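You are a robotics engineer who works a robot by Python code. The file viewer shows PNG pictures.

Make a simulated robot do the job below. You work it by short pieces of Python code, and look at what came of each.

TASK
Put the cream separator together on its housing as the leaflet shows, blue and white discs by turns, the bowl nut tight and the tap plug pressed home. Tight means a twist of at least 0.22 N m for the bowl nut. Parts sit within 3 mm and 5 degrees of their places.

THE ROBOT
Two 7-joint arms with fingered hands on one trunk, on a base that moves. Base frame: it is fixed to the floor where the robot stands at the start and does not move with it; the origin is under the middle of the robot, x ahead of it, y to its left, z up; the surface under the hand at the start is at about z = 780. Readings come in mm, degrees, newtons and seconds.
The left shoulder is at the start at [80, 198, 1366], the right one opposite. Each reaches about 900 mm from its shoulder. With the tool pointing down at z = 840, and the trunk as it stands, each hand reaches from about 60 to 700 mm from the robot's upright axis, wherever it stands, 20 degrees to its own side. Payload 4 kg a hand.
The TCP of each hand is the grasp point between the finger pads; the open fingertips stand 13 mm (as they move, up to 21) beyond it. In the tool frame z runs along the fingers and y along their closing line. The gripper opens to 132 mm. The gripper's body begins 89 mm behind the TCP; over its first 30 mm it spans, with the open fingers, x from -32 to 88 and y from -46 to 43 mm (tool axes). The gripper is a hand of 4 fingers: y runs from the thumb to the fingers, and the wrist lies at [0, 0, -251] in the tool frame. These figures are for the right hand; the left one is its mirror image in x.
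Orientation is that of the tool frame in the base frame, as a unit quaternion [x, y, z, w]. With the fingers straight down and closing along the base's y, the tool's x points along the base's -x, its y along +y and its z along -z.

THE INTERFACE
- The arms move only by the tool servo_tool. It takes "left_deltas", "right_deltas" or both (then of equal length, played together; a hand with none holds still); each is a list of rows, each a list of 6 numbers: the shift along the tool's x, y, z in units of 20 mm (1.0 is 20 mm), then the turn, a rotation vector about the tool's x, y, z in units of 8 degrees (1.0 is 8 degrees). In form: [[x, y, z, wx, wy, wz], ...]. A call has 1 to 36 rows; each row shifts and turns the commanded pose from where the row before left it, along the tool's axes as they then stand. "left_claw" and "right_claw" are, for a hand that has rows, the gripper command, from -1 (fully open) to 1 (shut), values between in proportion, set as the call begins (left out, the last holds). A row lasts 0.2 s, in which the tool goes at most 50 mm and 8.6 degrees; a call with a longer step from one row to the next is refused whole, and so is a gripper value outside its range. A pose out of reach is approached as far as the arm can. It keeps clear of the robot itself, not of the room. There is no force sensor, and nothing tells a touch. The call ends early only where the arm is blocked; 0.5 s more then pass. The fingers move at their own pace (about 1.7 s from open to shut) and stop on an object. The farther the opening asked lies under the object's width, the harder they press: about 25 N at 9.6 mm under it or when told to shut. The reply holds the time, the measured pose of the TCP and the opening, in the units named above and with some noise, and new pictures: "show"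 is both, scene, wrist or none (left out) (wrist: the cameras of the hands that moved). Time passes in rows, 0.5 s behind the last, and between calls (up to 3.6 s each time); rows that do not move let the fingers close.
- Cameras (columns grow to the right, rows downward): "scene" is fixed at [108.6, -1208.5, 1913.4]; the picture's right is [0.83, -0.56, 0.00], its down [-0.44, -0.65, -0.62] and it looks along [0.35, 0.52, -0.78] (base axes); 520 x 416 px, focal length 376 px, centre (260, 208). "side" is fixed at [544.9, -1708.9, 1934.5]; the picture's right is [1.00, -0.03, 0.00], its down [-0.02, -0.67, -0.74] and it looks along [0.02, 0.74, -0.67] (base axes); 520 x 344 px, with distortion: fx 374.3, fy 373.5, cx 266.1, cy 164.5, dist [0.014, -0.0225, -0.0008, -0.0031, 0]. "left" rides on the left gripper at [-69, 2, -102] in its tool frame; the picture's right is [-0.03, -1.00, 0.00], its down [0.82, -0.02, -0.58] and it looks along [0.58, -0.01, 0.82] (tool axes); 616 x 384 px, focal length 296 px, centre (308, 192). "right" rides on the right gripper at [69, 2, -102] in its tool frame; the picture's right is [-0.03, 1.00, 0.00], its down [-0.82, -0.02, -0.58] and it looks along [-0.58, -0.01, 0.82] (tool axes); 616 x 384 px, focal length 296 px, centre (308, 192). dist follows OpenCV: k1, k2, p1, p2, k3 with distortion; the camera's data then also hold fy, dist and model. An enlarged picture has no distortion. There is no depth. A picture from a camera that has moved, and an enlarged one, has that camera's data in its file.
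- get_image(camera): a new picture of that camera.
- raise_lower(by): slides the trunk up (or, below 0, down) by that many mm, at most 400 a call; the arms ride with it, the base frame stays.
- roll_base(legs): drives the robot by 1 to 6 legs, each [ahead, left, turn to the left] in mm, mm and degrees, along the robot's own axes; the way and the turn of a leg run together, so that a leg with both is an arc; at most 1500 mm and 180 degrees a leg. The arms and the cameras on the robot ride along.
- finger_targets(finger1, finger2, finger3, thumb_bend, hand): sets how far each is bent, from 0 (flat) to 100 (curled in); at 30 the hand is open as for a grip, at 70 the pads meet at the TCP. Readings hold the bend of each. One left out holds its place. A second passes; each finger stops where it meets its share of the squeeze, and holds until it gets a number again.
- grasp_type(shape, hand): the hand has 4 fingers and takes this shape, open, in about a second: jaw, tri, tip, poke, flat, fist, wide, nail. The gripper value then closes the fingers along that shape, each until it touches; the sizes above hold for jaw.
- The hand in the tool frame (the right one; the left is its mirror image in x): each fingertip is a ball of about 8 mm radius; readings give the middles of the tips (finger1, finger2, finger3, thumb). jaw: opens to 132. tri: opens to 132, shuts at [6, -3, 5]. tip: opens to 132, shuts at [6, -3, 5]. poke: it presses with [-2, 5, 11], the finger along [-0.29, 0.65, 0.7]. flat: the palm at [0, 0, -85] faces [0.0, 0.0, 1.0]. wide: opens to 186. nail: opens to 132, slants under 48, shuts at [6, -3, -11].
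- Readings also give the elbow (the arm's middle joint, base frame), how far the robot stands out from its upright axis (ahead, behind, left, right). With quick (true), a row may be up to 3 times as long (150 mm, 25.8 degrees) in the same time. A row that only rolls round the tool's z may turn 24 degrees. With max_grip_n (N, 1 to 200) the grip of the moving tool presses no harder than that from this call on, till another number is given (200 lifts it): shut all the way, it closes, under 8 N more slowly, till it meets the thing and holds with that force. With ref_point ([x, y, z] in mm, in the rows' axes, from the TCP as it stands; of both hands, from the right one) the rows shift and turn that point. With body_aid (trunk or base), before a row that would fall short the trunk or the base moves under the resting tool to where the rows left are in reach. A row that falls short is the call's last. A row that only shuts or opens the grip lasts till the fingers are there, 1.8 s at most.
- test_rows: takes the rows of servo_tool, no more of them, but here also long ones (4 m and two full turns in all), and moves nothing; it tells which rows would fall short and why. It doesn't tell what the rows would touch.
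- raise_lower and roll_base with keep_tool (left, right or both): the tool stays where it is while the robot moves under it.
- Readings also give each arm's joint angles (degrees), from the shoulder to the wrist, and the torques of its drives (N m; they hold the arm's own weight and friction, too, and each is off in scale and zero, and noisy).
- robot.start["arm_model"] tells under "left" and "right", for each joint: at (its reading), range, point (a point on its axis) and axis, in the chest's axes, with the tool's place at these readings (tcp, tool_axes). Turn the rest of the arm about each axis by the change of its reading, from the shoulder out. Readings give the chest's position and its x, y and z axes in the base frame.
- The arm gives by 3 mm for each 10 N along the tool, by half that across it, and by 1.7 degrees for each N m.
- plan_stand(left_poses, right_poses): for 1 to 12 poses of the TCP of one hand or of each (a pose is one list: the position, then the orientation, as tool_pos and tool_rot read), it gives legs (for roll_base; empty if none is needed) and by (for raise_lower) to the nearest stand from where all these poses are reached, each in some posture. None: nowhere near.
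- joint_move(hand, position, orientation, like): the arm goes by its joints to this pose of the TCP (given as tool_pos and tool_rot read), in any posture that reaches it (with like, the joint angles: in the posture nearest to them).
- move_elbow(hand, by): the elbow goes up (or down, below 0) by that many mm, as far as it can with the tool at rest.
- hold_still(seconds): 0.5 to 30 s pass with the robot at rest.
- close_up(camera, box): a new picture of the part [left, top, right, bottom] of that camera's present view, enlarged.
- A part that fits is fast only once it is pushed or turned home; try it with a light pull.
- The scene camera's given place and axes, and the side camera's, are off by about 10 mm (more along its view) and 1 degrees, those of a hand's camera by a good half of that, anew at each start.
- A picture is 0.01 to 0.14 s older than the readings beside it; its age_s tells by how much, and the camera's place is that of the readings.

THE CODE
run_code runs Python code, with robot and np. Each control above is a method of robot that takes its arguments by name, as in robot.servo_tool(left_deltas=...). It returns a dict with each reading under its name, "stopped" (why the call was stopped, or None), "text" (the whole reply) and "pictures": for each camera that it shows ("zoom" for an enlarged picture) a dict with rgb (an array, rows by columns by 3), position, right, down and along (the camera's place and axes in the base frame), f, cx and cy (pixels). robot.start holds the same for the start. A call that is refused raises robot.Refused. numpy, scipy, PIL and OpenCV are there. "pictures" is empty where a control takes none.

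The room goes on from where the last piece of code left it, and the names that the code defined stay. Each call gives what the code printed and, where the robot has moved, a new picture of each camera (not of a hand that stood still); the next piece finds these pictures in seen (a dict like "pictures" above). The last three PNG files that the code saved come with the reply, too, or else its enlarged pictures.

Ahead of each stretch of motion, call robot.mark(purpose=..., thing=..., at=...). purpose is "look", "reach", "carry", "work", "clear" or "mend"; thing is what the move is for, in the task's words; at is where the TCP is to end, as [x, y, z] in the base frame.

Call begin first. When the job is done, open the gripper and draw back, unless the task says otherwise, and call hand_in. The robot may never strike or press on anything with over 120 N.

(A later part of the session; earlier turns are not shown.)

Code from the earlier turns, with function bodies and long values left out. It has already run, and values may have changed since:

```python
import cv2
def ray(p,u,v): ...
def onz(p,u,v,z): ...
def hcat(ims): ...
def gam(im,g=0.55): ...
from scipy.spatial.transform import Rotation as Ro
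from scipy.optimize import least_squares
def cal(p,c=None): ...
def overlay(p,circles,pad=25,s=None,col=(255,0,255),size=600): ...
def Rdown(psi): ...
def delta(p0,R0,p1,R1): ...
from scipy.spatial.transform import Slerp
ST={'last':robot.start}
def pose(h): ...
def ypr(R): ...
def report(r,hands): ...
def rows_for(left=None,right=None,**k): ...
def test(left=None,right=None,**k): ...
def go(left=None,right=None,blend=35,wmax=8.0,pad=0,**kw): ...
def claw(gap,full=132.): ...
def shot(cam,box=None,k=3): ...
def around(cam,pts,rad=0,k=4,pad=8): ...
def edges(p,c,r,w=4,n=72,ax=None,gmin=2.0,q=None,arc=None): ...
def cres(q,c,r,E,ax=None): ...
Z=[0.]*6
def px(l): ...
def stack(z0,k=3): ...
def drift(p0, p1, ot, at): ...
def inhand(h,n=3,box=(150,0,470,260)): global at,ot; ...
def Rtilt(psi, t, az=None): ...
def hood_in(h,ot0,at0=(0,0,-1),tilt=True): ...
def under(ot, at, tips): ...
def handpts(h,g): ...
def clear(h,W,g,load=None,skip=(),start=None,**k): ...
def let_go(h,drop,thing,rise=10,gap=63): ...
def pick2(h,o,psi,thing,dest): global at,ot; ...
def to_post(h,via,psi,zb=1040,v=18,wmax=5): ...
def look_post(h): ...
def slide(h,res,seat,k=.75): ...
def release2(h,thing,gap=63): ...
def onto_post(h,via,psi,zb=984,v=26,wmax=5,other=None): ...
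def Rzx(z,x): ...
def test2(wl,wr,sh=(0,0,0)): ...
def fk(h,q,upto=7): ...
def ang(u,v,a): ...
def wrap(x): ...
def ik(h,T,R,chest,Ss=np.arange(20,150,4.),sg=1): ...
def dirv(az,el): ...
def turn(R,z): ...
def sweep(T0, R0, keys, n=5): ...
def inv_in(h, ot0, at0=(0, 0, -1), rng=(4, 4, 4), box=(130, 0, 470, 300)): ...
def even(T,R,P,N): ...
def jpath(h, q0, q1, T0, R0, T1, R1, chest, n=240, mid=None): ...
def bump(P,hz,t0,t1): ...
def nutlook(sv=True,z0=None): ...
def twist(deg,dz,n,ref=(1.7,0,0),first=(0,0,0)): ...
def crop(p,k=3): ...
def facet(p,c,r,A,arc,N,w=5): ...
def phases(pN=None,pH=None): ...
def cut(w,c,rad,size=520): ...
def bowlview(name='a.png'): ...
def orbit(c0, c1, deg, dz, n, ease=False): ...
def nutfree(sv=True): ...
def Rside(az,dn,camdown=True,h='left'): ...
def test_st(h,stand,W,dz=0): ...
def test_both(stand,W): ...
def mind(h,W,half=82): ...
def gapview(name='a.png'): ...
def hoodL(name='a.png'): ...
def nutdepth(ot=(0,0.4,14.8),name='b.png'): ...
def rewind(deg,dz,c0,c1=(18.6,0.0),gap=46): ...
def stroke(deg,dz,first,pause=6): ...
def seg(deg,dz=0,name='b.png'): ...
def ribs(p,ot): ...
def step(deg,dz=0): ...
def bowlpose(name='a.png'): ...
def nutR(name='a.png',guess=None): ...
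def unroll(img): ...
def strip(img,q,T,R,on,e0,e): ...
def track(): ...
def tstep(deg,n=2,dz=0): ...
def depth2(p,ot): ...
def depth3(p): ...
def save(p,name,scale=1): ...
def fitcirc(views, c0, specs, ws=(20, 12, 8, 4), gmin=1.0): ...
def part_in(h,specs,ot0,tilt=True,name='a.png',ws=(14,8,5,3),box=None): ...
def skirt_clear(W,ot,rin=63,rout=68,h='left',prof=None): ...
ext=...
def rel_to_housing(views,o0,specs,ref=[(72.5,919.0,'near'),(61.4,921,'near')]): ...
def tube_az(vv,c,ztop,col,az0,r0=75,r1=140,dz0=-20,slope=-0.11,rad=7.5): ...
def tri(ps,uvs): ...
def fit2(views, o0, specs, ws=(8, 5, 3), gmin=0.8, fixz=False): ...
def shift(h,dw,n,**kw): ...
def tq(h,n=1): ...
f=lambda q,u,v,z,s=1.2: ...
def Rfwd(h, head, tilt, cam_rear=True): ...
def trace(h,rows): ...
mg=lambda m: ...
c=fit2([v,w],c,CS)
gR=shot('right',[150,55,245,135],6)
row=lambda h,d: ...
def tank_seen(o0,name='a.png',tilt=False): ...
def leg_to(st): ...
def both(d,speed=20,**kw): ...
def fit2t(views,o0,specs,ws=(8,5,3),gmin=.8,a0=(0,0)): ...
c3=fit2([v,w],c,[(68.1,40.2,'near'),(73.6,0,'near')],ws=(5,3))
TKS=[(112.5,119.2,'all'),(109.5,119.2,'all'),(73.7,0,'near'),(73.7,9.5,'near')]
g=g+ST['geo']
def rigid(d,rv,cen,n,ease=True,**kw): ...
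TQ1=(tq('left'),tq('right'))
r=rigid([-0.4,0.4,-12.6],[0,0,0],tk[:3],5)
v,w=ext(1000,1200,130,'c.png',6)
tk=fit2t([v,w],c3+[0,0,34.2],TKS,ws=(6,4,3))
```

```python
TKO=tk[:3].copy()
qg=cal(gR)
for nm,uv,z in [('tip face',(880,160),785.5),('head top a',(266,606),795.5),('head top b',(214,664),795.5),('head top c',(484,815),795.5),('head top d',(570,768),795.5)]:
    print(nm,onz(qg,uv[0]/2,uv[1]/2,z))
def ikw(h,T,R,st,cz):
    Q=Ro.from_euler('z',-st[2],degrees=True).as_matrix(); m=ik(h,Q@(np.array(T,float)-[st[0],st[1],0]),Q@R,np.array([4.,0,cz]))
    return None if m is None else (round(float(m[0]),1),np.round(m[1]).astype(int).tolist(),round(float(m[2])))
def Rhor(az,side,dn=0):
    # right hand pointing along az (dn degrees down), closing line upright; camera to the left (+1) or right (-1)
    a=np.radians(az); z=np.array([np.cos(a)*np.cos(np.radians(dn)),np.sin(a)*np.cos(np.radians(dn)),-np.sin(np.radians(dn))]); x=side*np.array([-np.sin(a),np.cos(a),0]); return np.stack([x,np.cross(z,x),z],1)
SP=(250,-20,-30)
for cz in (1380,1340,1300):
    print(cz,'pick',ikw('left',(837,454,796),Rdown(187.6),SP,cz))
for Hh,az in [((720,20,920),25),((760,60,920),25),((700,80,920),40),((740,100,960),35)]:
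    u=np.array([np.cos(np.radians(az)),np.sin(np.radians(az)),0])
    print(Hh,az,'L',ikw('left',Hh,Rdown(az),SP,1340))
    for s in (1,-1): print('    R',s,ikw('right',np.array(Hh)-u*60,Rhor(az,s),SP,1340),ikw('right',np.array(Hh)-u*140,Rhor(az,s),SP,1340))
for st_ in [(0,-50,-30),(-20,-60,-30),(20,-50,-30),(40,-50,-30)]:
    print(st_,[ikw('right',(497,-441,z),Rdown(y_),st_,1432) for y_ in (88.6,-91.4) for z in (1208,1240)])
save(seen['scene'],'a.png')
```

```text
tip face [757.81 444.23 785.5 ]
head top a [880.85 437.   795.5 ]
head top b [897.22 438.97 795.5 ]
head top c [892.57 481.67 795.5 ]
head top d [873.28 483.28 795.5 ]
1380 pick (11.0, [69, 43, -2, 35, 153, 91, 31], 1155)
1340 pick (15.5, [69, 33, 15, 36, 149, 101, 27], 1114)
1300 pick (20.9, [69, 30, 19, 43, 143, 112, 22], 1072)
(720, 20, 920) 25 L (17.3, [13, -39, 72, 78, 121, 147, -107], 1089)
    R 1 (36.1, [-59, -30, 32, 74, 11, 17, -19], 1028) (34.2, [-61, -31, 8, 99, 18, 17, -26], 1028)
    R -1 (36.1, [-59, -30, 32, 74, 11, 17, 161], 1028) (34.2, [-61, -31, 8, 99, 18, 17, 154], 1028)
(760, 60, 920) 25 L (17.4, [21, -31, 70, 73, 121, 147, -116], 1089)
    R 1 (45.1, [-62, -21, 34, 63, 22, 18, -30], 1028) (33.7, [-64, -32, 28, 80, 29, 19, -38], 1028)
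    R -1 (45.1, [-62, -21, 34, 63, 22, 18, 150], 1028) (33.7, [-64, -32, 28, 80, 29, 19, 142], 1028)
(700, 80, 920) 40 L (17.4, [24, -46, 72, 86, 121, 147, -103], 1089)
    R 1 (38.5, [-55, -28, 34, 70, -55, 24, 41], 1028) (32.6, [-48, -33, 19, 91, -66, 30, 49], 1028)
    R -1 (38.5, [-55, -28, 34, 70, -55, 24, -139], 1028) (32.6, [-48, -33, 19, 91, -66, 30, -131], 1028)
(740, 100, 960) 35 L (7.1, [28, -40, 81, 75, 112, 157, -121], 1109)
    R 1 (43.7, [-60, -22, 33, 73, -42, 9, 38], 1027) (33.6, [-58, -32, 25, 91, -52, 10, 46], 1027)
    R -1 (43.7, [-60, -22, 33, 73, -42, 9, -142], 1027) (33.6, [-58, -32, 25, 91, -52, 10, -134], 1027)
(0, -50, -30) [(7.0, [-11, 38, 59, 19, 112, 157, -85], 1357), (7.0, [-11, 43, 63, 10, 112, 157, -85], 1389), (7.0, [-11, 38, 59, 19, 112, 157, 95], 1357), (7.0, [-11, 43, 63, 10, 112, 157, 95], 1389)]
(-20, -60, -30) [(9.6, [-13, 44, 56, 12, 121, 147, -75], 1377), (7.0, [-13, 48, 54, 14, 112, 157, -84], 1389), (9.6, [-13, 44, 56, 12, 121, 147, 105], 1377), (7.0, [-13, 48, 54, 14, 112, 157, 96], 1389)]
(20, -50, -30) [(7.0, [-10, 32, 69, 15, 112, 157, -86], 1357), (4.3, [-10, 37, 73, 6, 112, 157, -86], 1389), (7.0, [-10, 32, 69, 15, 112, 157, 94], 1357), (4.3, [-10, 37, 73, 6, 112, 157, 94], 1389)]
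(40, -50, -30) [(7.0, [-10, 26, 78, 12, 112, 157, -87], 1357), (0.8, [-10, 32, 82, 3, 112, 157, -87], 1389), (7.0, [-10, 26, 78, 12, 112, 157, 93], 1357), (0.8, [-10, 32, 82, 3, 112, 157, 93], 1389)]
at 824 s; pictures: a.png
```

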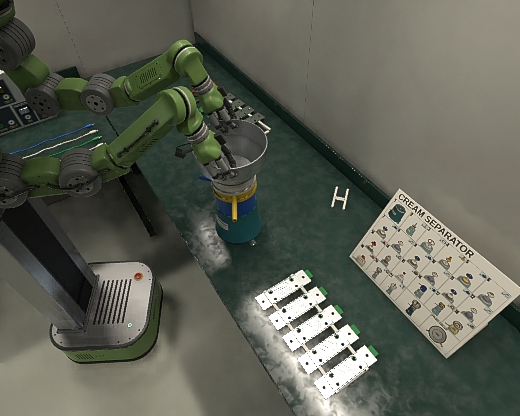

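```python
b0=np.array(ST['last']['robot x, y, heading']); SP=np.array([250.,-20.,b0[2]]); off=np.r_[b0[:2]-SP[:2],122.]
PLG=np.array([837.,454.5,787.3]); PAZ=187.4
HO=np.array([780.,200.,930.]); AZH=65; uH=np.array([np.cos(np.radians(AZH)),np.sin(np.radians(AZH)),0])
for nm,h,T_,R_ in [('L pick','left',PLG+[0,0,9],Rdown(PAZ)),('L hand-over','left',HO,Rdown(AZH)),('R wait','right',HO-uH*140,Rhor(AZH,1)),('R take','right',HO-uH*50,Rhor(AZH,1))]:
    print(nm,ikw(h,T_,R_,SP,1304))
TL,RL0=pose('left'); TR,RR0=pose('right')
Rmid=Ro.from_matrix([RR0,Rhor(AZH,1)]); Rmid=Slerp([0,1],Rmid)(0.4).as_matrix()
WL=[(TL+[0,0,58],RL0,16,20),([570,-120,1190],Rfwd('left',-15,15),40,80),(PLG+[0,0,68]+off,Rdown(PAZ),40)]
WR=[(TR+[0,0,66],RR0,16,20),([395,-230,1245],Rmid,34,80),(HO-uH*140+off,Rhor(AZH,1),30)]
rows,N=rows_for(WL,WR,blend=35,wmax=8.0)
PL,RLs=trace('left',rows['left_deltas']); PR,RRs=trace('right',rows['right_deltas'])
def axis_pts(P,R): return np.array([P-R[:,2]*s for s in np.linspace(-10,251,10)])
print(N,[int(min(np.linalg.norm(a_-b2) for a_ in axis_pts(PL[i],RLs[i]) for b2 in axis_pts(PR[i],RRs[i]))) for i in range(len(PL))])
def tank_clear(P):
    rr=np.linalg.norm(P[:2]-TKO[:2]); return np.hypot(max(rr-112,0),max(P[2]-1188,0))
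print([int(min(tank_clear(a_) for a_ in axis_pts(PR[i],RRs[i]))) for i in range(len(PR))])
print([int(min(tank_clear(a_) for a_ in axis_pts(PL[i],RLs[i]))) for i in range(len(PL))])
print(test(left=WL,right=WR))
for i in range(0,len(PR),3): print(i,ikw('right',PR[i],RRs[i],b0,1426))
save(seen['scene'],'a.png')
```

```text
L pick (20.9, [71, 31, 15, 45, 143, 112, 21], 1072)
L hand-over (7.2, [46, -27, 78, 64, 112, 157, -107], 1079)
R wait (47.9, [-42, 2, 22, 60, -103, 64, 65], 997)
R take (37.1, [-51, 19, 11, 50, -94, 54, 62], 1018)
24 [216, 216, 216, 217, 226, 242, 250, 259, 266, 272, 277, 280, 281, 283, 289, 297, 307, 318, 330, 341, 353, 365, 377, 386, 388]
[0, 0, 0, 14, 29, 36, 37, 39, 40, 42, 48, 67, 92, 118, 142, 157, 166, 170, 171, 170, 171, 178, 186, 194, 199]
[0, 0, 0, 15, 27, 49, 84, 122, 160, 199, 236, 272, 307, 342, 378, 414, 450, 486, 522, 558, 594, 631, 667, 699, 712]
24 rows: right hand would fall short: row 16, 17, 18, 19, 20, 21, 22, 23, 24 (row 16: joint 5 at its end (1 is at the shoulder); short by 29.0 mm and 6.0 degrees; another posture of the arm reaches the last pose; with body_aid the robot looks for a place from which the rows are in reach)
False
0 (32.4, [-11, 23, 50, 52, 132, 125, 56], 1254)
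3 (32.1, [-11, 26, 53, 48, 127, 132, 51], 1281)
6 (23.9, [-14, 21, 62, 48, 128, 140, 50], 1288)
9 (18.7, [-18, 12, 68, 56, 135, 145, 57], 1268)
12 (17.0, [-24, 7, 63, 70, 147, 143, 70], 1235)
15 (-2.6, [-28, 21, 13, 110, 167, 134, 88], 1152)
18 (10.6, [-31, -25, 81, 52, -153, 84, 93], 1210)
21 (36.4, [-36, -16, 54, 58, -128, 69, 84], 1155)
24 (47.9, [-42, 2, 22, 60, -103, 64, 65], 1119)
at 824 s; pictures: scene, side, a.png
```

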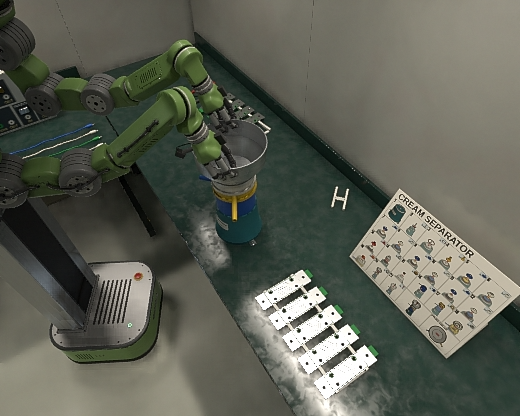

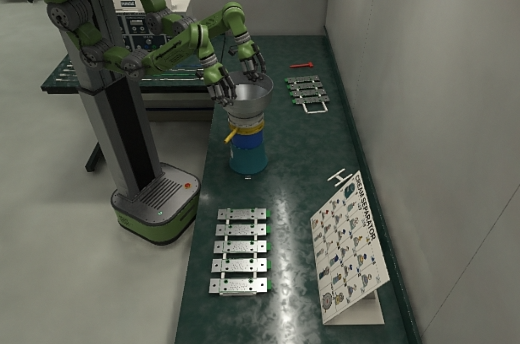

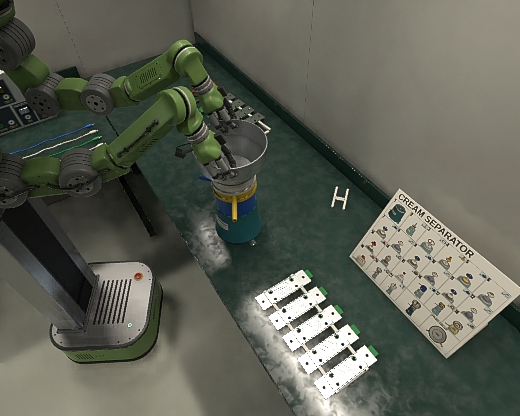

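```python
HO=np.array([850.,-200.,930.]); AZH=-15; uH=np.array([np.cos(np.radians(AZH)),np.sin(np.radians(AZH)),0])
for nm,h,T_,R_ in [('L hand-over','left',HO,Rdown(AZH)),('R wait','right',HO-uH*130,Rhor(AZH,1)),('R take','right',HO-uH*50,Rhor(AZH,1))]:
    print(nm,ikw(h,T_,R_,SP,1304))
Rmid=Rhor(15,1,50)
WR=[(TR+[0,0,66],RR0,16,20),([400,-300,1240],Rfwd('right',-31,30)@Ro.from_euler('z',35,degrees=True).as_matrix(),30,60),(HO-uH*130+off,Rhor(AZH,1),30)]
print(HO-uH*130+off, ypr(WR[1][1]))
rows,N=rows_for(WL,WR,blend=35,wmax=8.0)
PL,RLs=trace('left',rows['left_deltas']); PR,RRs=trace('right',rows['right_deltas'])
print(N,[int(min(np.linalg.norm(a_-b2) for a_ in axis_pts(PL[i],RLs[i]) for b2 in axis_pts(PR[i],RRs[i]))) for i in range(len(PL))])
print([int(min(tank_clear(a_) for a_ in axis_pts(PR[i],RRs[i]))) for i in range(len(PR))])
print(test(left=WL,right=WR))
for i in range(0,len(PR),3): print(i,PR[i].round(),ikw('right',PR[i],RRs[i],b0,1426))
Tw=HO-uH*130+off
print('on the roll',[int(min(tank_clear(a_+np.r_[-off[:2]*s,0]) for a_ in axis_pts(Tw,Rhor(AZH,1)))) for s in np.linspace(0,1,11)])
save(seen['scene'],'a.png')
```

```text
L hand-over (25.5, [-4, 19, 50, 39, 127, 138, -122], 1120)
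R wait (43.7, [-57, -17, 18, 87, 75, 47, -99], 976)
R take (53.8, [-49, -12, 34, 63, 71, 38, -89], 997)
[ 380.83 -237.25 1052.  ] (np.float64(-69.95657940063204), np.float64(25.377708569438198), np.float64(-14.92290137990979))
24 [216, 216, 216, 217, 225, 238, 248, 258, 268, 276, 285, 293, 310, 337, 361, 387, 414, 442, 469, 497, 526, 555, 587, 616, 628]
[0, 0, 0, 15, 30, 36, 37, 38, 39, 40, 41, 48, 55, 61, 68, 75, 81, 88, 94, 101, 107, 113, 115, 115, 115]
24 rows: right hand would fall short: row 18, 19, 20, 21, 22 (row 18: joint 7 at its end (1 is at the shoulder); short by 9.0 mm and 3.0 degrees; another posture of the arm reaches the last pose; with body_aid the robot looks for a place from which the rows are in reach)
False
0 [ 436. -529. 1166.] (32.4, [-11, 23, 50, 52, 132, 125, 56], 1254)
3 [ 436. -529. 1213.] (32.1, [-11, 26, 54, 48, 127, 132, 51], 1282)
6 [ 427. -473. 1234.] (26.8, [-17, 19, 64, 49, 121, 137, 60], 1283)
9 [ 413. -384. 1237.] (20.9, [-28, 11, 68, 57, 111, 143, 77], 1264)
12 [ 400. -306. 1222.] (24.6, [-39, 2, 69, 64, 107, 139, 101], 1240)
15 [ 393. -278. 1174.] (39.5, [-44, -6, 41, 102, 125, 109, 136], 1141)
18 [ 387. -258. 1114.] (37.4, [-50, -25, 39, 98, 127, 61, -173], 1120)
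21 [ 381. -239. 1058.] (41.0, [-56, -25, 33, 80, 79, 46, -103], 1113)
24 [ 381. -237. 1052.] (43.7, [-57, -17, 18, 87, 75, 47, -99], 1098)
on the roll [115, 107, 106, 110, 119, 133, 149, 164, 180, 196, 212]
at 824 s; pictures: scene, side, a.png
```

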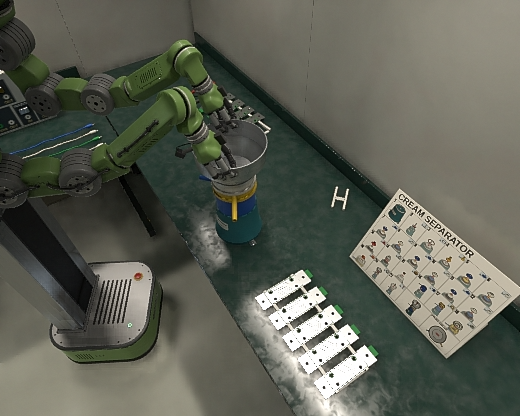

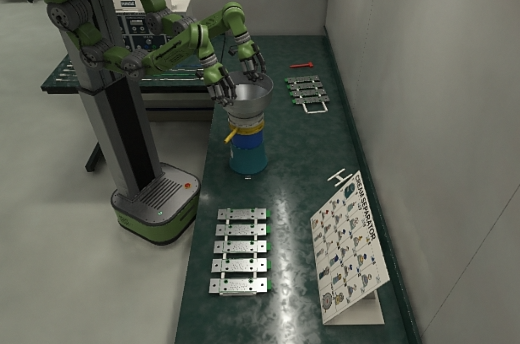

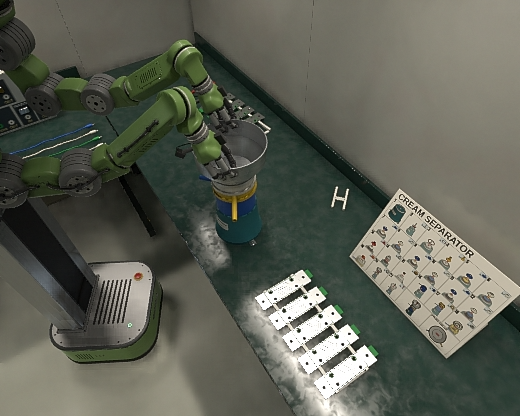

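```python
RH=Rhor(AZH,-1)
WR=[(TR+[0,0,66],RR0,16,20),([395,-290,1242],Rfwd('right',-31,35)@Ro.from_euler('z',-50,degrees=True).as_matrix(),30,60),(HO-uH*130+off+[0,10,0],RH,30)]
rows,N=rows_for(WL,WR,blend=35,wmax=8.0)
PL,RLs=trace('left',rows['left_deltas']); PR,RRs=trace('right',rows['right_deltas'])
def hand_pts(P,R,h,gap=40):
    s=1 if h=='right' else -1; y_=gap/2+16
    L=[(x,y*y_,15) for x in (-26,26) for y in (-1,1)]+[(x,y*(y_+18),-45) for x in (-28,28) for y in (-1,1)]+[(x,y,z) for x in (-35,35) for y in (-46,46) for z in (-85,-138)]+[(s*88,y,z) for y in (-15,15) for z in (-85,-120)]+[(x,y,-251) for x,y in ((55,0),(-55,0),(0,55),(0,-55))]
    return P+np.array(L)@R.T
def stack_clear(P):
    rr=np.linalg.norm(P[:2]-TKO[:2]); z=P[2]; d=[np.hypot(max(rr-112.5,0),max(z-1188,1128-z,0)),np.hypot(max(rr-95,0),max(z-1128,1095-z,0)),np.hypot(max(rr-76,0),max(z-1095,0))]
    for az,z0 in ((117,990),(239,1024)):
        for s in np.linspace(70,150,9): d.append(np.linalg.norm(P-np.r_[TKO[:2]+s*np.array([np.cos(np.radians(az)),np.sin(np.radians(az))]),z0-.11*(s-68)])-8)
    return min(d)
print(N,[int(min(np.linalg.norm(a_-b2) for a_ in hand_pts(PL[i],RLs[i],'left') for b2 in hand_pts(PR[i],RRs[i],'right'))) for i in range(len(PL))])
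print([int(min(stack_clear(a_) for a_ in hand_pts(PR[i],RRs[i],'right'))) for i in range(len(PR))])
print([int(min(stack_clear(a_) for a_ in hand_pts(PL[i],RLs[i],'left'))) for i in range(len(PL))])
print(test(left=WL,right=WR))
for i in range(0,len(PR),3): print(i,PR[i].round(),ikw('right',PR[i],RRs[i],b0,1426))
Tw=WR[-1][0]
print('on the roll',[int(min(stack_clear(a_+np.r_[-off[:2]*s,0]) for a_ in hand_pts(Tw,RH,'right'))) for s in np.linspace(0,1,11)])
print('lowering',[int(min(stack_clear(a_-off*[1,1,s]) for a_ in hand_pts(Tw,RH,'right'))) for s in np.linspace(0,1,5)])
save(seen['scene'],'a.png')
```

```text
24 [106, 106, 106, 107, 117, 135, 147, 162, 175, 184, 191, 199, 207, 222, 242, 266, 295, 325, 353, 383, 415, 449, 484, 513, 524]
[0, 0, 0, 0, 13, 19, 18, 17, 17, 17, 33, 41, 44, 45, 46, 48, 52, 58, 65, 72, 81, 75, 67, 65, 65]
[0, 0, 0, 0, 10, 14, 50, 85, 122, 153, 186, 219, 253, 288, 324, 360, 396, 429, 459, 489, 520, 553, 586, 616, 628]
24 rows: every row is in reach
True
0 [ 436. -529. 1166.] (32.4, [-11, 23, 50, 52, 132, 125, 56], 1254)
3 [ 436. -529. 1211.] (32.1, [-11, 26, 53, 49, 127, 132, 51], 1280)
6 [ 429. -485. 1234.] (27.4, [-16, 20, 62, 50, 121, 137, 42], 1282)
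9 [ 414. -399. 1238.] (24.1, [-28, 10, 68, 58, 111, 140, 28], 1260)
12 [ 399. -315. 1235.] (21.6, [-40, 1, 73, 62, 106, 137, 20], 1248)
15 [ 391. -274. 1193.] (44.0, [-51, -1, 44, 93, 103, 120, 20], 1160)
18 [ 387. -254. 1133.] (48.7, [-57, -17, 41, 92, 105, 83, 42], 1126)
21 [ 382. -234. 1073.] (47.0, [-60, -16, 21, 91, 88, 56, 67], 1101)
24 [ 381. -227. 1052.] (43.8, [-59, -16, 18, 86, 75, 49, 80], 1098)
on the roll [65, 59, 71, 75, 65, 70, 82, 100, 118, 132, 147]
lowering [147, 162, 159, 160, 166]
at 824 s; pictures: scene, side, a.png
```

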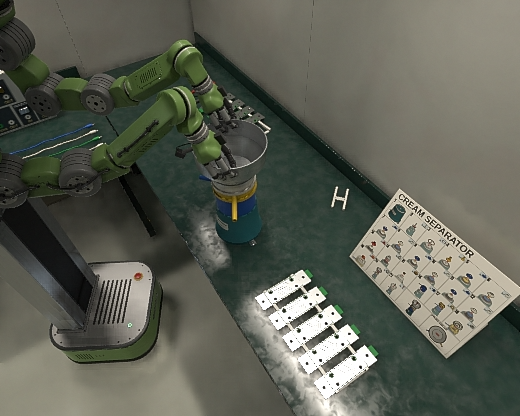

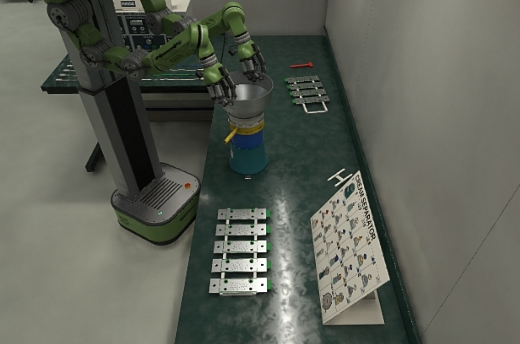

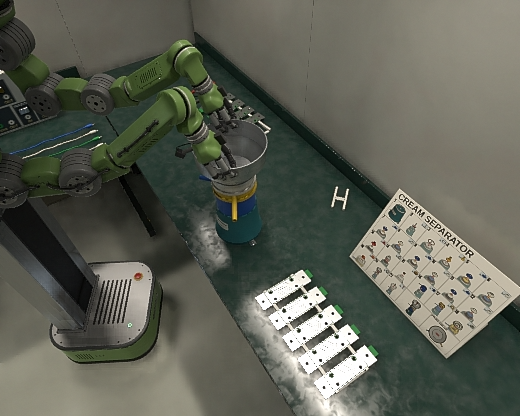

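```python
robot.mark(purpose='clear',thing='tank',at=(TR+[0,0,78]).tolist())
r=robot.servo_tool(left_deltas=[Z]*3,right_deltas=[Z]*3,left_claw=claw(40,186),right_claw=claw(40)); report(r,['left','right'])
TL,RL0=pose('left'); TR,RR0=pose('right')
WL=[(TL+[0,0,70],RL0,16,18),([570,-120,1200],Rfwd('left',-15,15),40,80),(PLG+[0,0,68]+off,Rdown(PAZ),40)]
WR=[(TR+[0,0,78],RR0,16,18),([395,-290,1254],WR[1][1],30,60),WR[2]]
robot.mark(purpose='reach',thing='tap plug',at=(PLG+[0,0,9]).tolist())
if min(r['left_finger_gap'],r['right_finger_gap'])>25 and test(left=WL,right=WR): r=go(left=WL,right=WR)
print(r['left_elbow'],r['right_elbow'])
v,w=ext(1000,1200,130,'c.png',6)
tk=fit2t([v,w],TKO,TKS,ws=(6,4,3)); c4=fit2([v,w],c3,[(73.6,0,'near'),(73.6,9.5,'near')],ws=(4,3))
```

```text
left t 826.2 pos [ 554.41 -347.81 1164.93] yaw/tx/ty [148.44, 20.25, -12.17] read [553.1, -346.1, 1164.2] gap 40.0 q [-9, 18, 62, 41, 136, 119, 57] cz 1425.6
right t 826.2 pos [ 435.96 -531.02 1164.7 ] yaw/tx/ty [-31.61, 20.17, -12.19] read [436.9, -530.0, 1165.8] gap 39.8 q [-12, 22, 50, 53, 130, 127, 55] cz 1425.6
25 rows: every row is in reach
left t 832.1 pos [491.1  385.39 978.3 ] yaw/tx/ty [-172.71, 0.01, -0.02] read [490.2, 385.7, 978.0] gap 40.1 q [72, 23, 47, 26, 141, 117, 18] cz 1420.1
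right t 832.1 pos [ 383.49 -225.56 1053.42] yaw/tx/ty [75.0, 75.0, -15.0] read [382.7, -224.2, 1054.8] gap 39.5 q [-60, -24, 37, 74, 73, 51, 82] cz 1420.1
[254.8, 184.5, 1241.7] [-127.5, -305.0, 1112.0]
  fit [ 496.3 -440.8 1069.2] lean [-0.09 -0.04] n 691 med 0.46
  fit [ 496.6 -441.1 1034.1] n 449 med 0.47
at 832 s; pictures: scene, right, left, side, c.png
```

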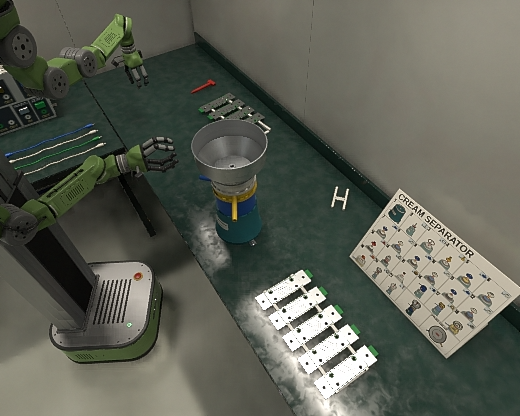

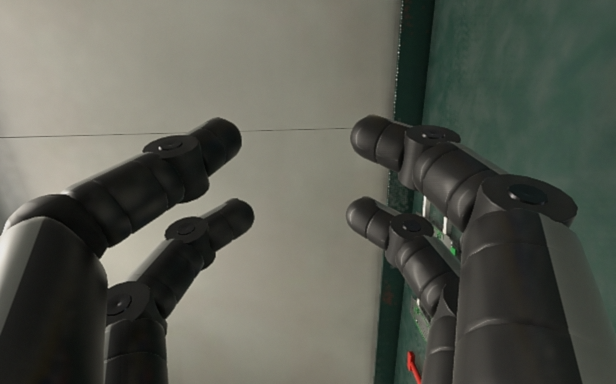

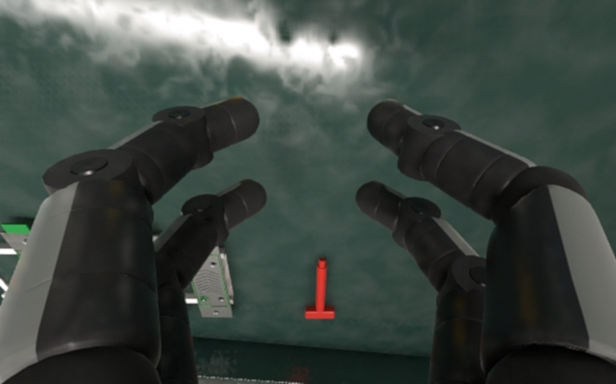

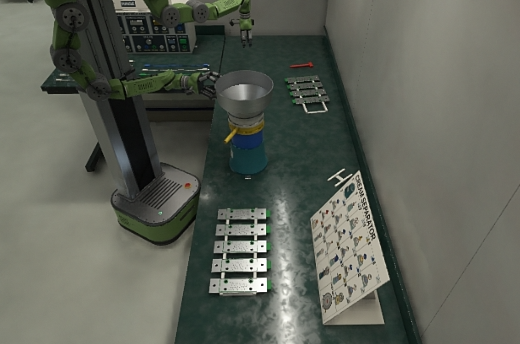

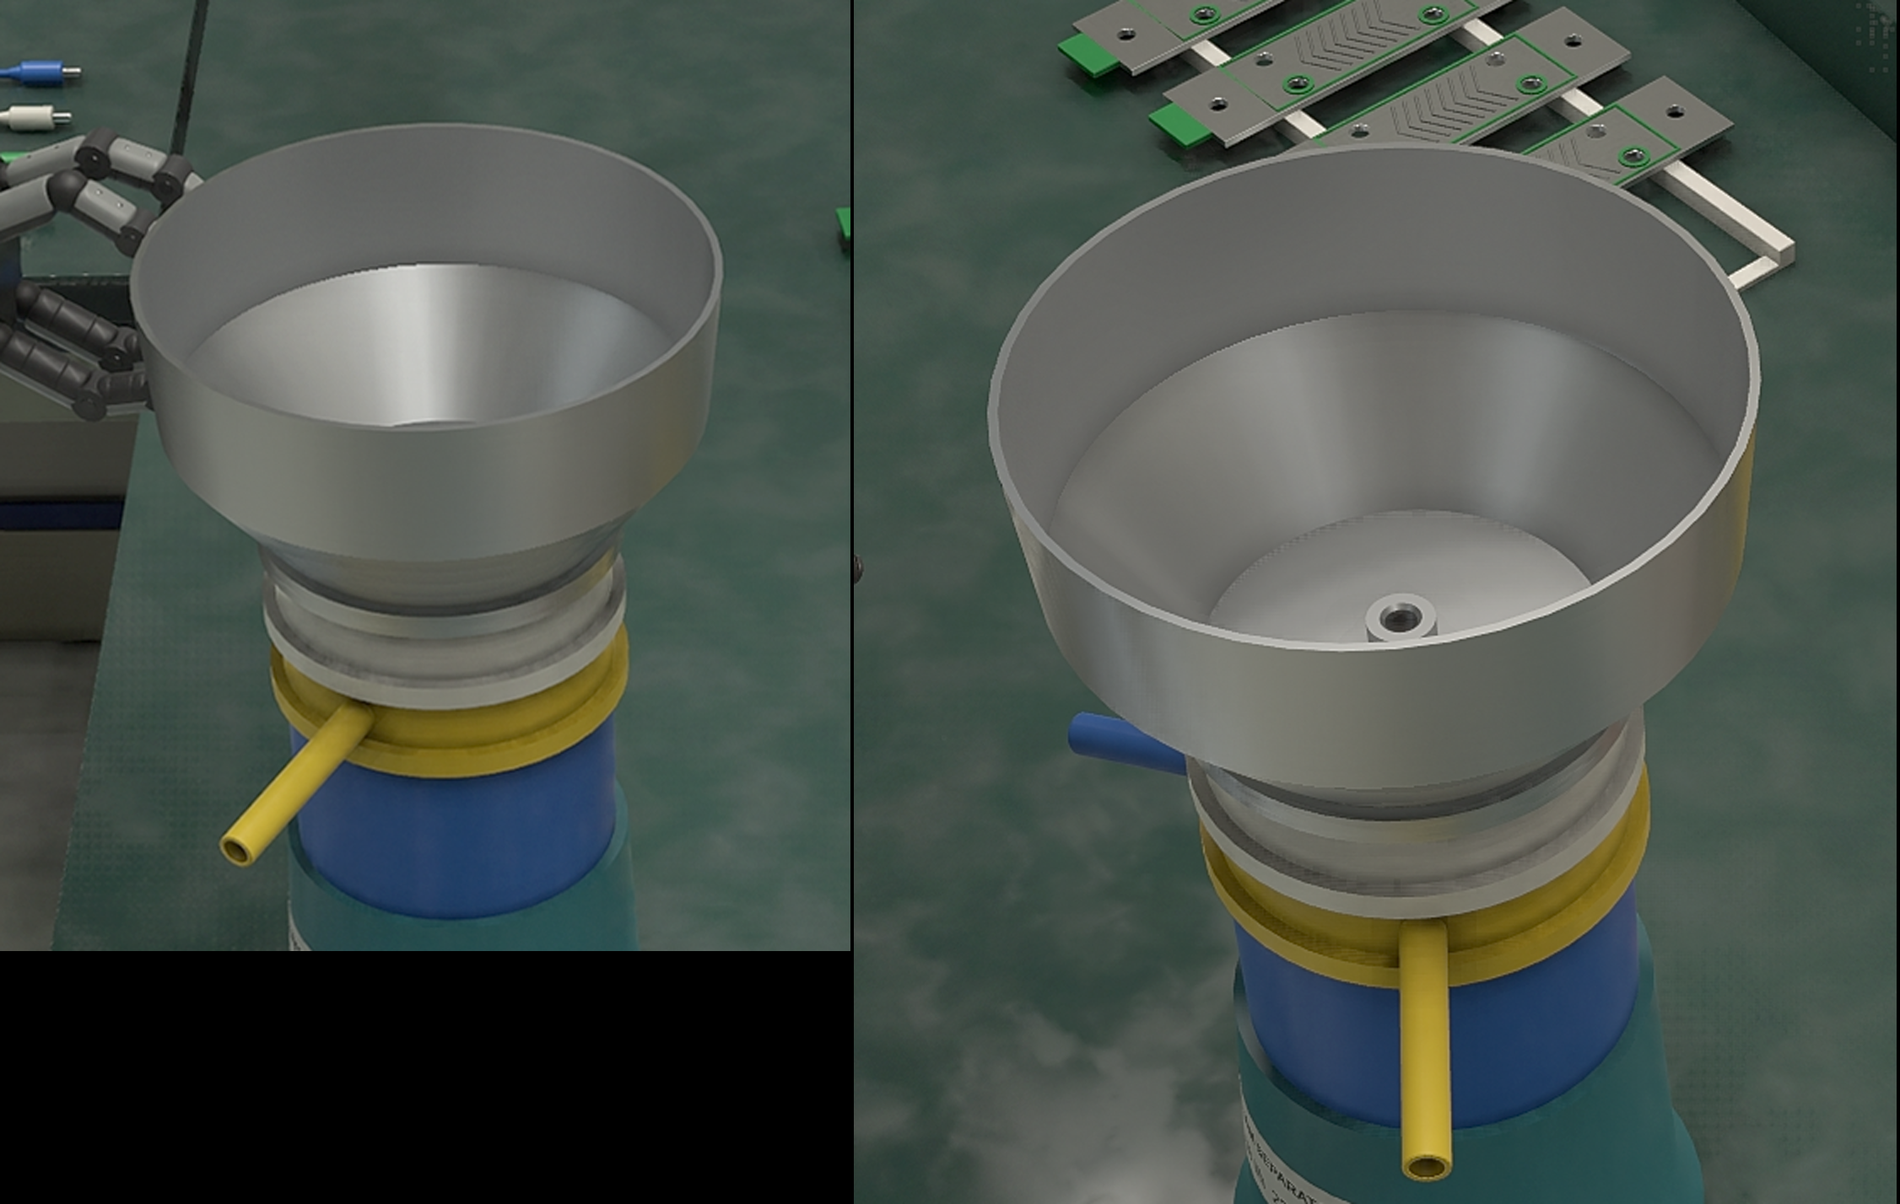

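```python
b0=np.array(ST['last']['robot x, y, heading']); leg,path=leg_to([250,-20,b0[2]]); print(leg)
r=robot.roll_base(legs=[leg]); report(r,['left','right']); print(r['robot x, y, heading'])
r=robot.raise_lower(by=-122); report(r,['left','right'])
p=shot('left',None,3); save(p,'a.png'); pP=p
```

```text
column max x 272 (bench 300) max y 196 (bench 250); foot clearance 47
[256.0072762501407, 240.03494434557675, 0.0]
left t 834.9 pos [834.03 458.39 977.24] yaw/tx/ty [-172.65, -0.14, -0.01] read [833.3, 458.2, 976.8] gap 40.1 q [72, 23, 47, 26, 141, 117, 18] cz 1418.9
right t 834.9 pos [ 726.25 -151.94 1053.01] yaw/tx/ty [74.91, 74.91, -15.09] read [726.2, -152.3, 1053.7] gap 39.5 q [-60, -24, 37, 74, 73, 51, 82] cz 1418.9
[244.1, -20.3, -31.5]
left t 836.9 pos [833.1  458.74 856.1 ] yaw/tx/ty [-172.64, 0.07, 0.07] read [832.0, 458.7, 855.9] gap 40.1 q [72, 23, 46, 26, 141, 117, 18] cz 1299.0
right t 836.9 pos [ 723.06 -152.58  933.1 ] yaw/tx/ty [74.89, 74.89, -15.11] read [723.2, -152.8, 933.3] gap 39.5 q [-60, -24, 36, 74, 73, 51, 82] cz 1299.0
at 837 s; pictures: scene, right, left, side, a.png
```

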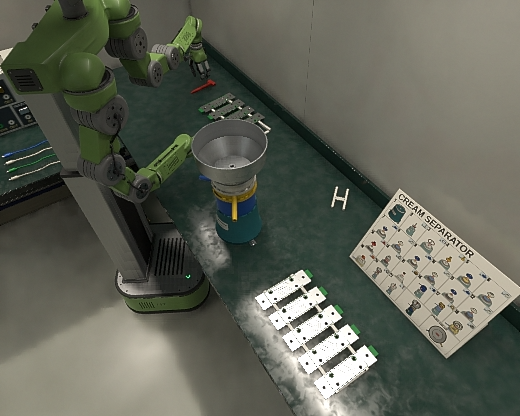

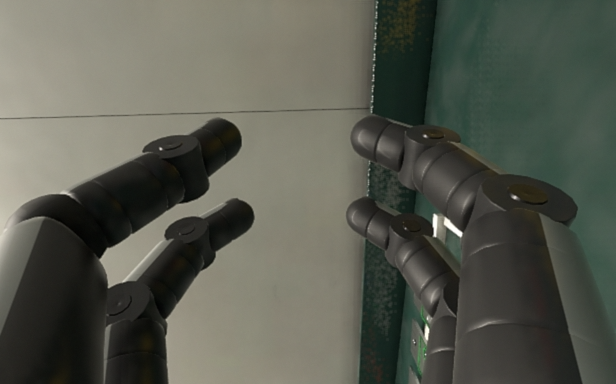

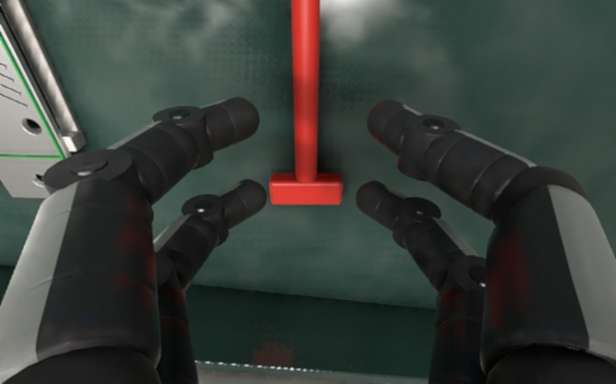

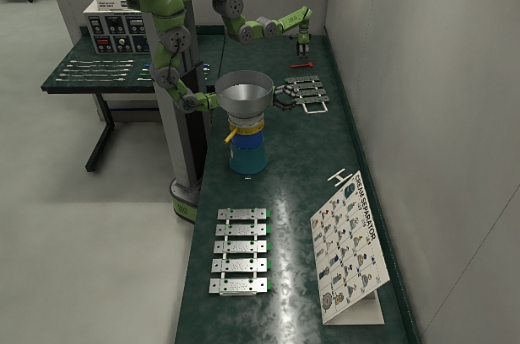

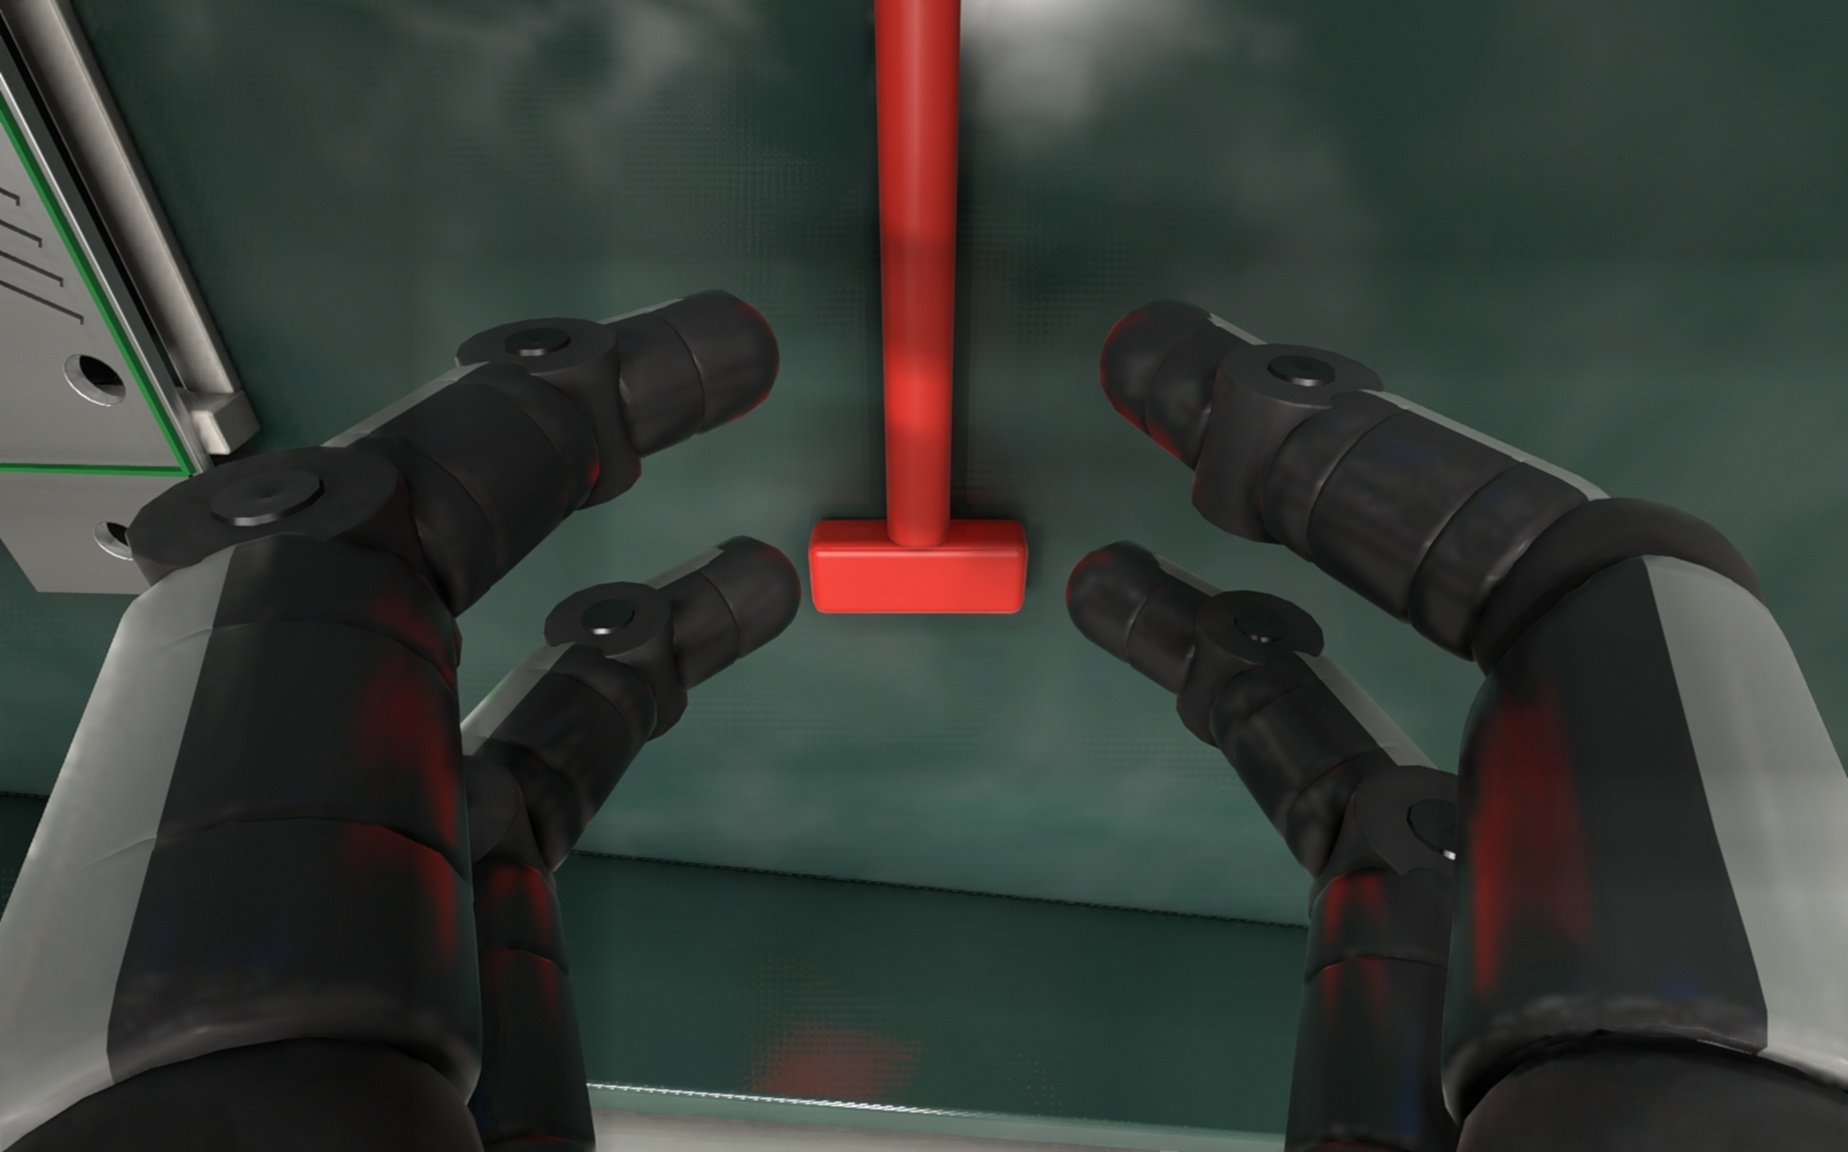

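```python
def red_edge(p,step=6):
    im=cv2.GaussianBlur(p['rgb'].astype(np.float32),(0,0),1.0); s=(im[...,0]-.5*(im[...,1]+im[...,2]))/(im.sum(2)/3+25)
    m=((s>.55)&(im[...,0]>55)).astype(np.uint8); m=cv2.morphologyEx(m,cv2.MORPH_OPEN,np.ones((5,5),np.uint8)); m=cv2.morphologyEx(m,cv2.MORPH_CLOSE,np.ones((7,7),np.uint8))
    cs,_=cv2.findContours(m,cv2.RETR_EXTERNAL,cv2.CHAIN_APPROX_NONE); H_,W_=m.shape
    E=np.vstack([c_[::step,0] for c_ in cs if cv2.contourArea(c_)>400]).astype(float)+.5
    return E[(E[:,0]>4)&(E[:,1]>4)&(E[:,0]<W_-4)&(E[:,1]<H_-4)]
PD=np.array([20.,50,16,7.5,110,5.5,14])   # head along, bar, thick, shaft r, shaft len, tip r, tip len
def plug_sdf(X,D):
    # origin: head centre; z to the tip; x along the bar
    rb=2.; q=np.abs(X)-(np.array([D[1],D[2],D[0]])/2-rb); hd=np.linalg.norm(np.maximum(q,0),axis=-1)+np.minimum(q.max(-1),0)-rb
    rr=np.hypot(X[...,0],X[...,1])
    def cyl(r,z0,z1,e): a=rr-(r-e); b_=np.abs(X[...,2]-(z0+z1)/2)-((z1-z0)/2-e); return np.hypot(np.maximum(a,0),np.maximum(b_,0))+np.minimum(np.maximum(a,b_),0)-e
    z1=D[0]/2+D[4]
    return np.minimum(hd,np.minimum(cyl(D[3],0,z1,.3),cyl(D[5],z1-3,z1+D[6],1.5)))
def ray_res(C,Dr,o,A,D):
    C=(C-o)@A; Dr=Dr@A; t0=np.linalg.norm(C-[0,0,60]); ts=t0+np.linspace(-110,110,74)[None]*np.ones((len(Dr),1))
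    for half in (3.,.4):
        S=plug_sdf(C+ts[...,None]*Dr[:,None],D); tb=ts[np.arange(len(Dr)),S.argmin(1)]; ts=tb[:,None]+np.linspace(-half,half,17)[None]
    return plug_sdf(C+ts[...,None]*Dr[:,None],D).min(1)
def rays(p,E):
    q=cal(p); Dr=np.array([ray(q,u,v) for u,v in E]); return np.array(q['position'],float),Dr/np.linalg.norm(Dr,axis=1)[:,None]
def fit_plug(views,o,A,D=None,free=(1,1,1,1,1,1),dims=False,gate=(6,2.5,1.2),step=6):
    D=PD.copy() if D is None else D; free=np.array(free,bool); x=np.zeros(13); V=[]
    for p in views: E=red_edge(p,step); V.append((E,*rays(p,E)))
    G=lambda x:(o+x[:3],Ro.from_rotvec(np.radians(x[3:6])).as_matrix()@A,D+x[6:])
    pr=np.r_[np.where(free,.03,30),np.full(7,.05 if dims else 30)]
    for g in gate:
        K=[np.abs(ray_res(C,Dr,*G(x)))<g for E,C,Dr in V]
        f=lambda x: np.concatenate([ray_res(C,Dr[k],*G(x)) for (E,C,Dr),k in zip(V,K)]+[x*pr])
        s=least_squares(f,x,loss='soft_l1',f_scale=g/6,x_scale=1.,diff_step=None,max_nfev=25); x=s.x
    ST['pl']=[(E,k) for (E,C,Dr),k in zip(V,K)]; print('  plug fit n',[int(k.sum()) for k in K],'of',[len(k) for k in K],'med',round(float(np.median(np.abs(s.fun))),2))
    return G(x)
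def show_plug(p,i=0,size=900):
    E,k=ST['pl'][i]; im=gam(p['rgb'],.8).copy()
    for (u,v),kk in zip(E,k): cv2.circle(im,(int(u),int(v)),2,(0,255,0) if kk else (0,120,255),-1)
    l,t=np.maximum(E.min(0)-60,0).astype(int); r_,b_=(E.max(0)+60).astype(int); im=im[t:b_,l:r_]; s=size/max(im.shape[:2]); return cv2.resize(im,None,fx=s,fy=s,interpolation=cv2.INTER_AREA)
az=np.radians(187.4); zt=np.array([np.cos(az),np.sin(az),-0.01]); zt/=np.linalg.norm(zt); xb=np.array([-np.sin(az),np.cos(az),0]); A=np.stack([xb,np.cross(zt,xb),zt],1)
o,A1,D=fit_plug([gR],np.array([886.5,461,787.7]),A,dims=True,free=(1,1,0,0,0,1)); print(o,A1[:,2],D.round(1)); im1=show_plug(gR)
o,A1,D=fit_plug([pP],o,A1,D=D,dims=True,free=(1,1,0,0,0,1)); print(o,A1[:,2],D.round(1))
save(hcat([im1,show_plug(pP)]),'a.png')
```

```text
plug fit n [147] of [150] med 0.07
[889.48 462.6  787.7 ] [-0.99 -0.14 -0.01] [ 20.3  48.2  10.7   6.8 110.1   4.9  13.2]
  plug fit n [257] of [417] med 0.04
[890.87 464.13 787.7 ] [-0.99 -0.14 -0.01] [ 17.7  48.7  14.8   6.8 110.1   4.9  13.2]
at 837 s; pictures: a.png
```

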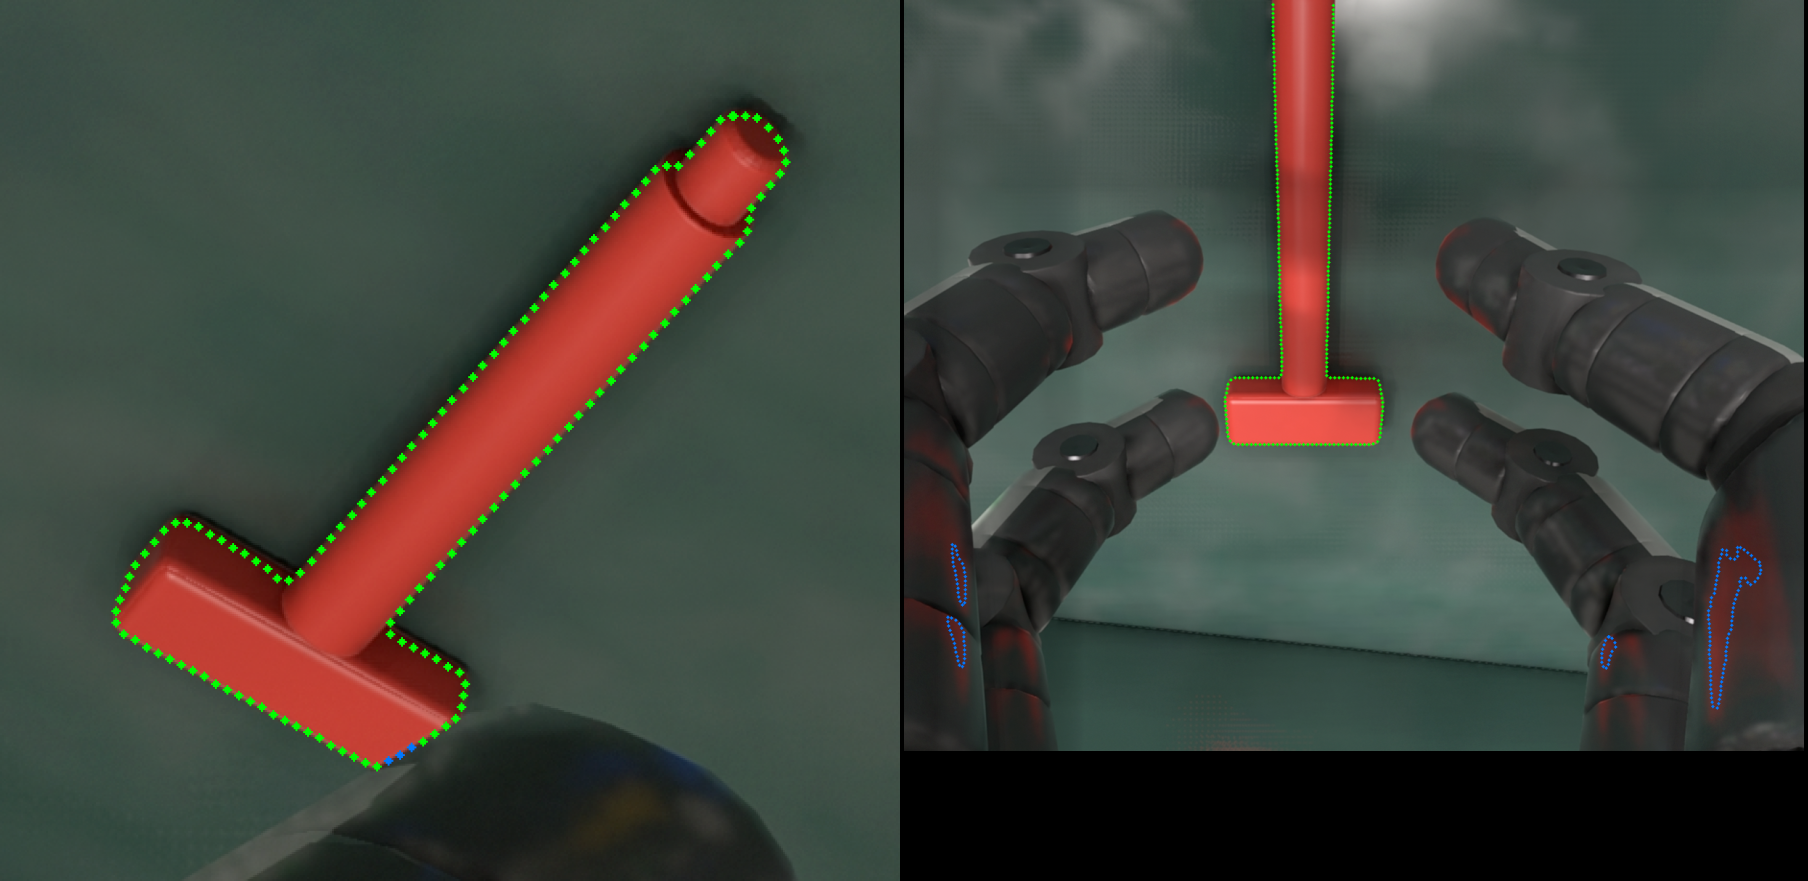

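```python
PD=np.array([18.,49,14,7,111,5,13.5])
o,A1,D=fit_plug([pP],o-[0,0,.9],A1,free=(1,1,0,0,0,1)); PAZ=np.degrees(np.arctan2(A1[1,2],A1[0,2]))%360; print(o,PAZ)
G_=o+A1[:,2]*52; G_[2]=796.2
robot.mark(purpose='reach',thing='tap plug',at=G_.tolist())
r=go(left=[(G_+[0,0,22],Rdown(PAZ),14,5),(G_,Rdown(PAZ),8)],left_claw=claw(32,186),max_grip_n=10)
p=shot('left',None,3); T,R=p['tool']; o,A1,D=fit_plug([p],o,A1,free=(1,1,1,0,0,1)); print(o,'in tool',R.T@(o-T),R.T@A1[:,2]); print(r['left_fingertips'],tq('left'))
save(show_plug(p,size=1200),'a.png')
save(gam(around('side',[(837,455,779),(837,455,860)],80,6)['rgb'],.7),'b.png',3)
```

```text
plug fit n [257] of [417] med 0.08
[891.59 464.23 786.8 ] 188.29428625107116
left t 838.5 pos [840.39 456.36 795.23] yaw/tx/ty [-171.59, -0.38, -0.12] read [839.6, 455.7, 795.7] gap 32.8 q [71, 29, 33, 25, 147, 105, 25] cz 1299.0
  plug fit n [335] of [715] med 0.06
[891.89 464.   785.05] in tool [52.13 -0.03  9.82] [-1.   -0.    0.02]
[[-18.0, 23.7, 4.7], [18.1, 22.7, 4.4], [18.1, -24.4, 4.2], [-19.2, -23.8, 4.4]] [ 0.5  13.04  9.49  9.45 -0.13  0.23  0.06]
at 839 s; pictures: scene, left, side, a.png, b.png
```

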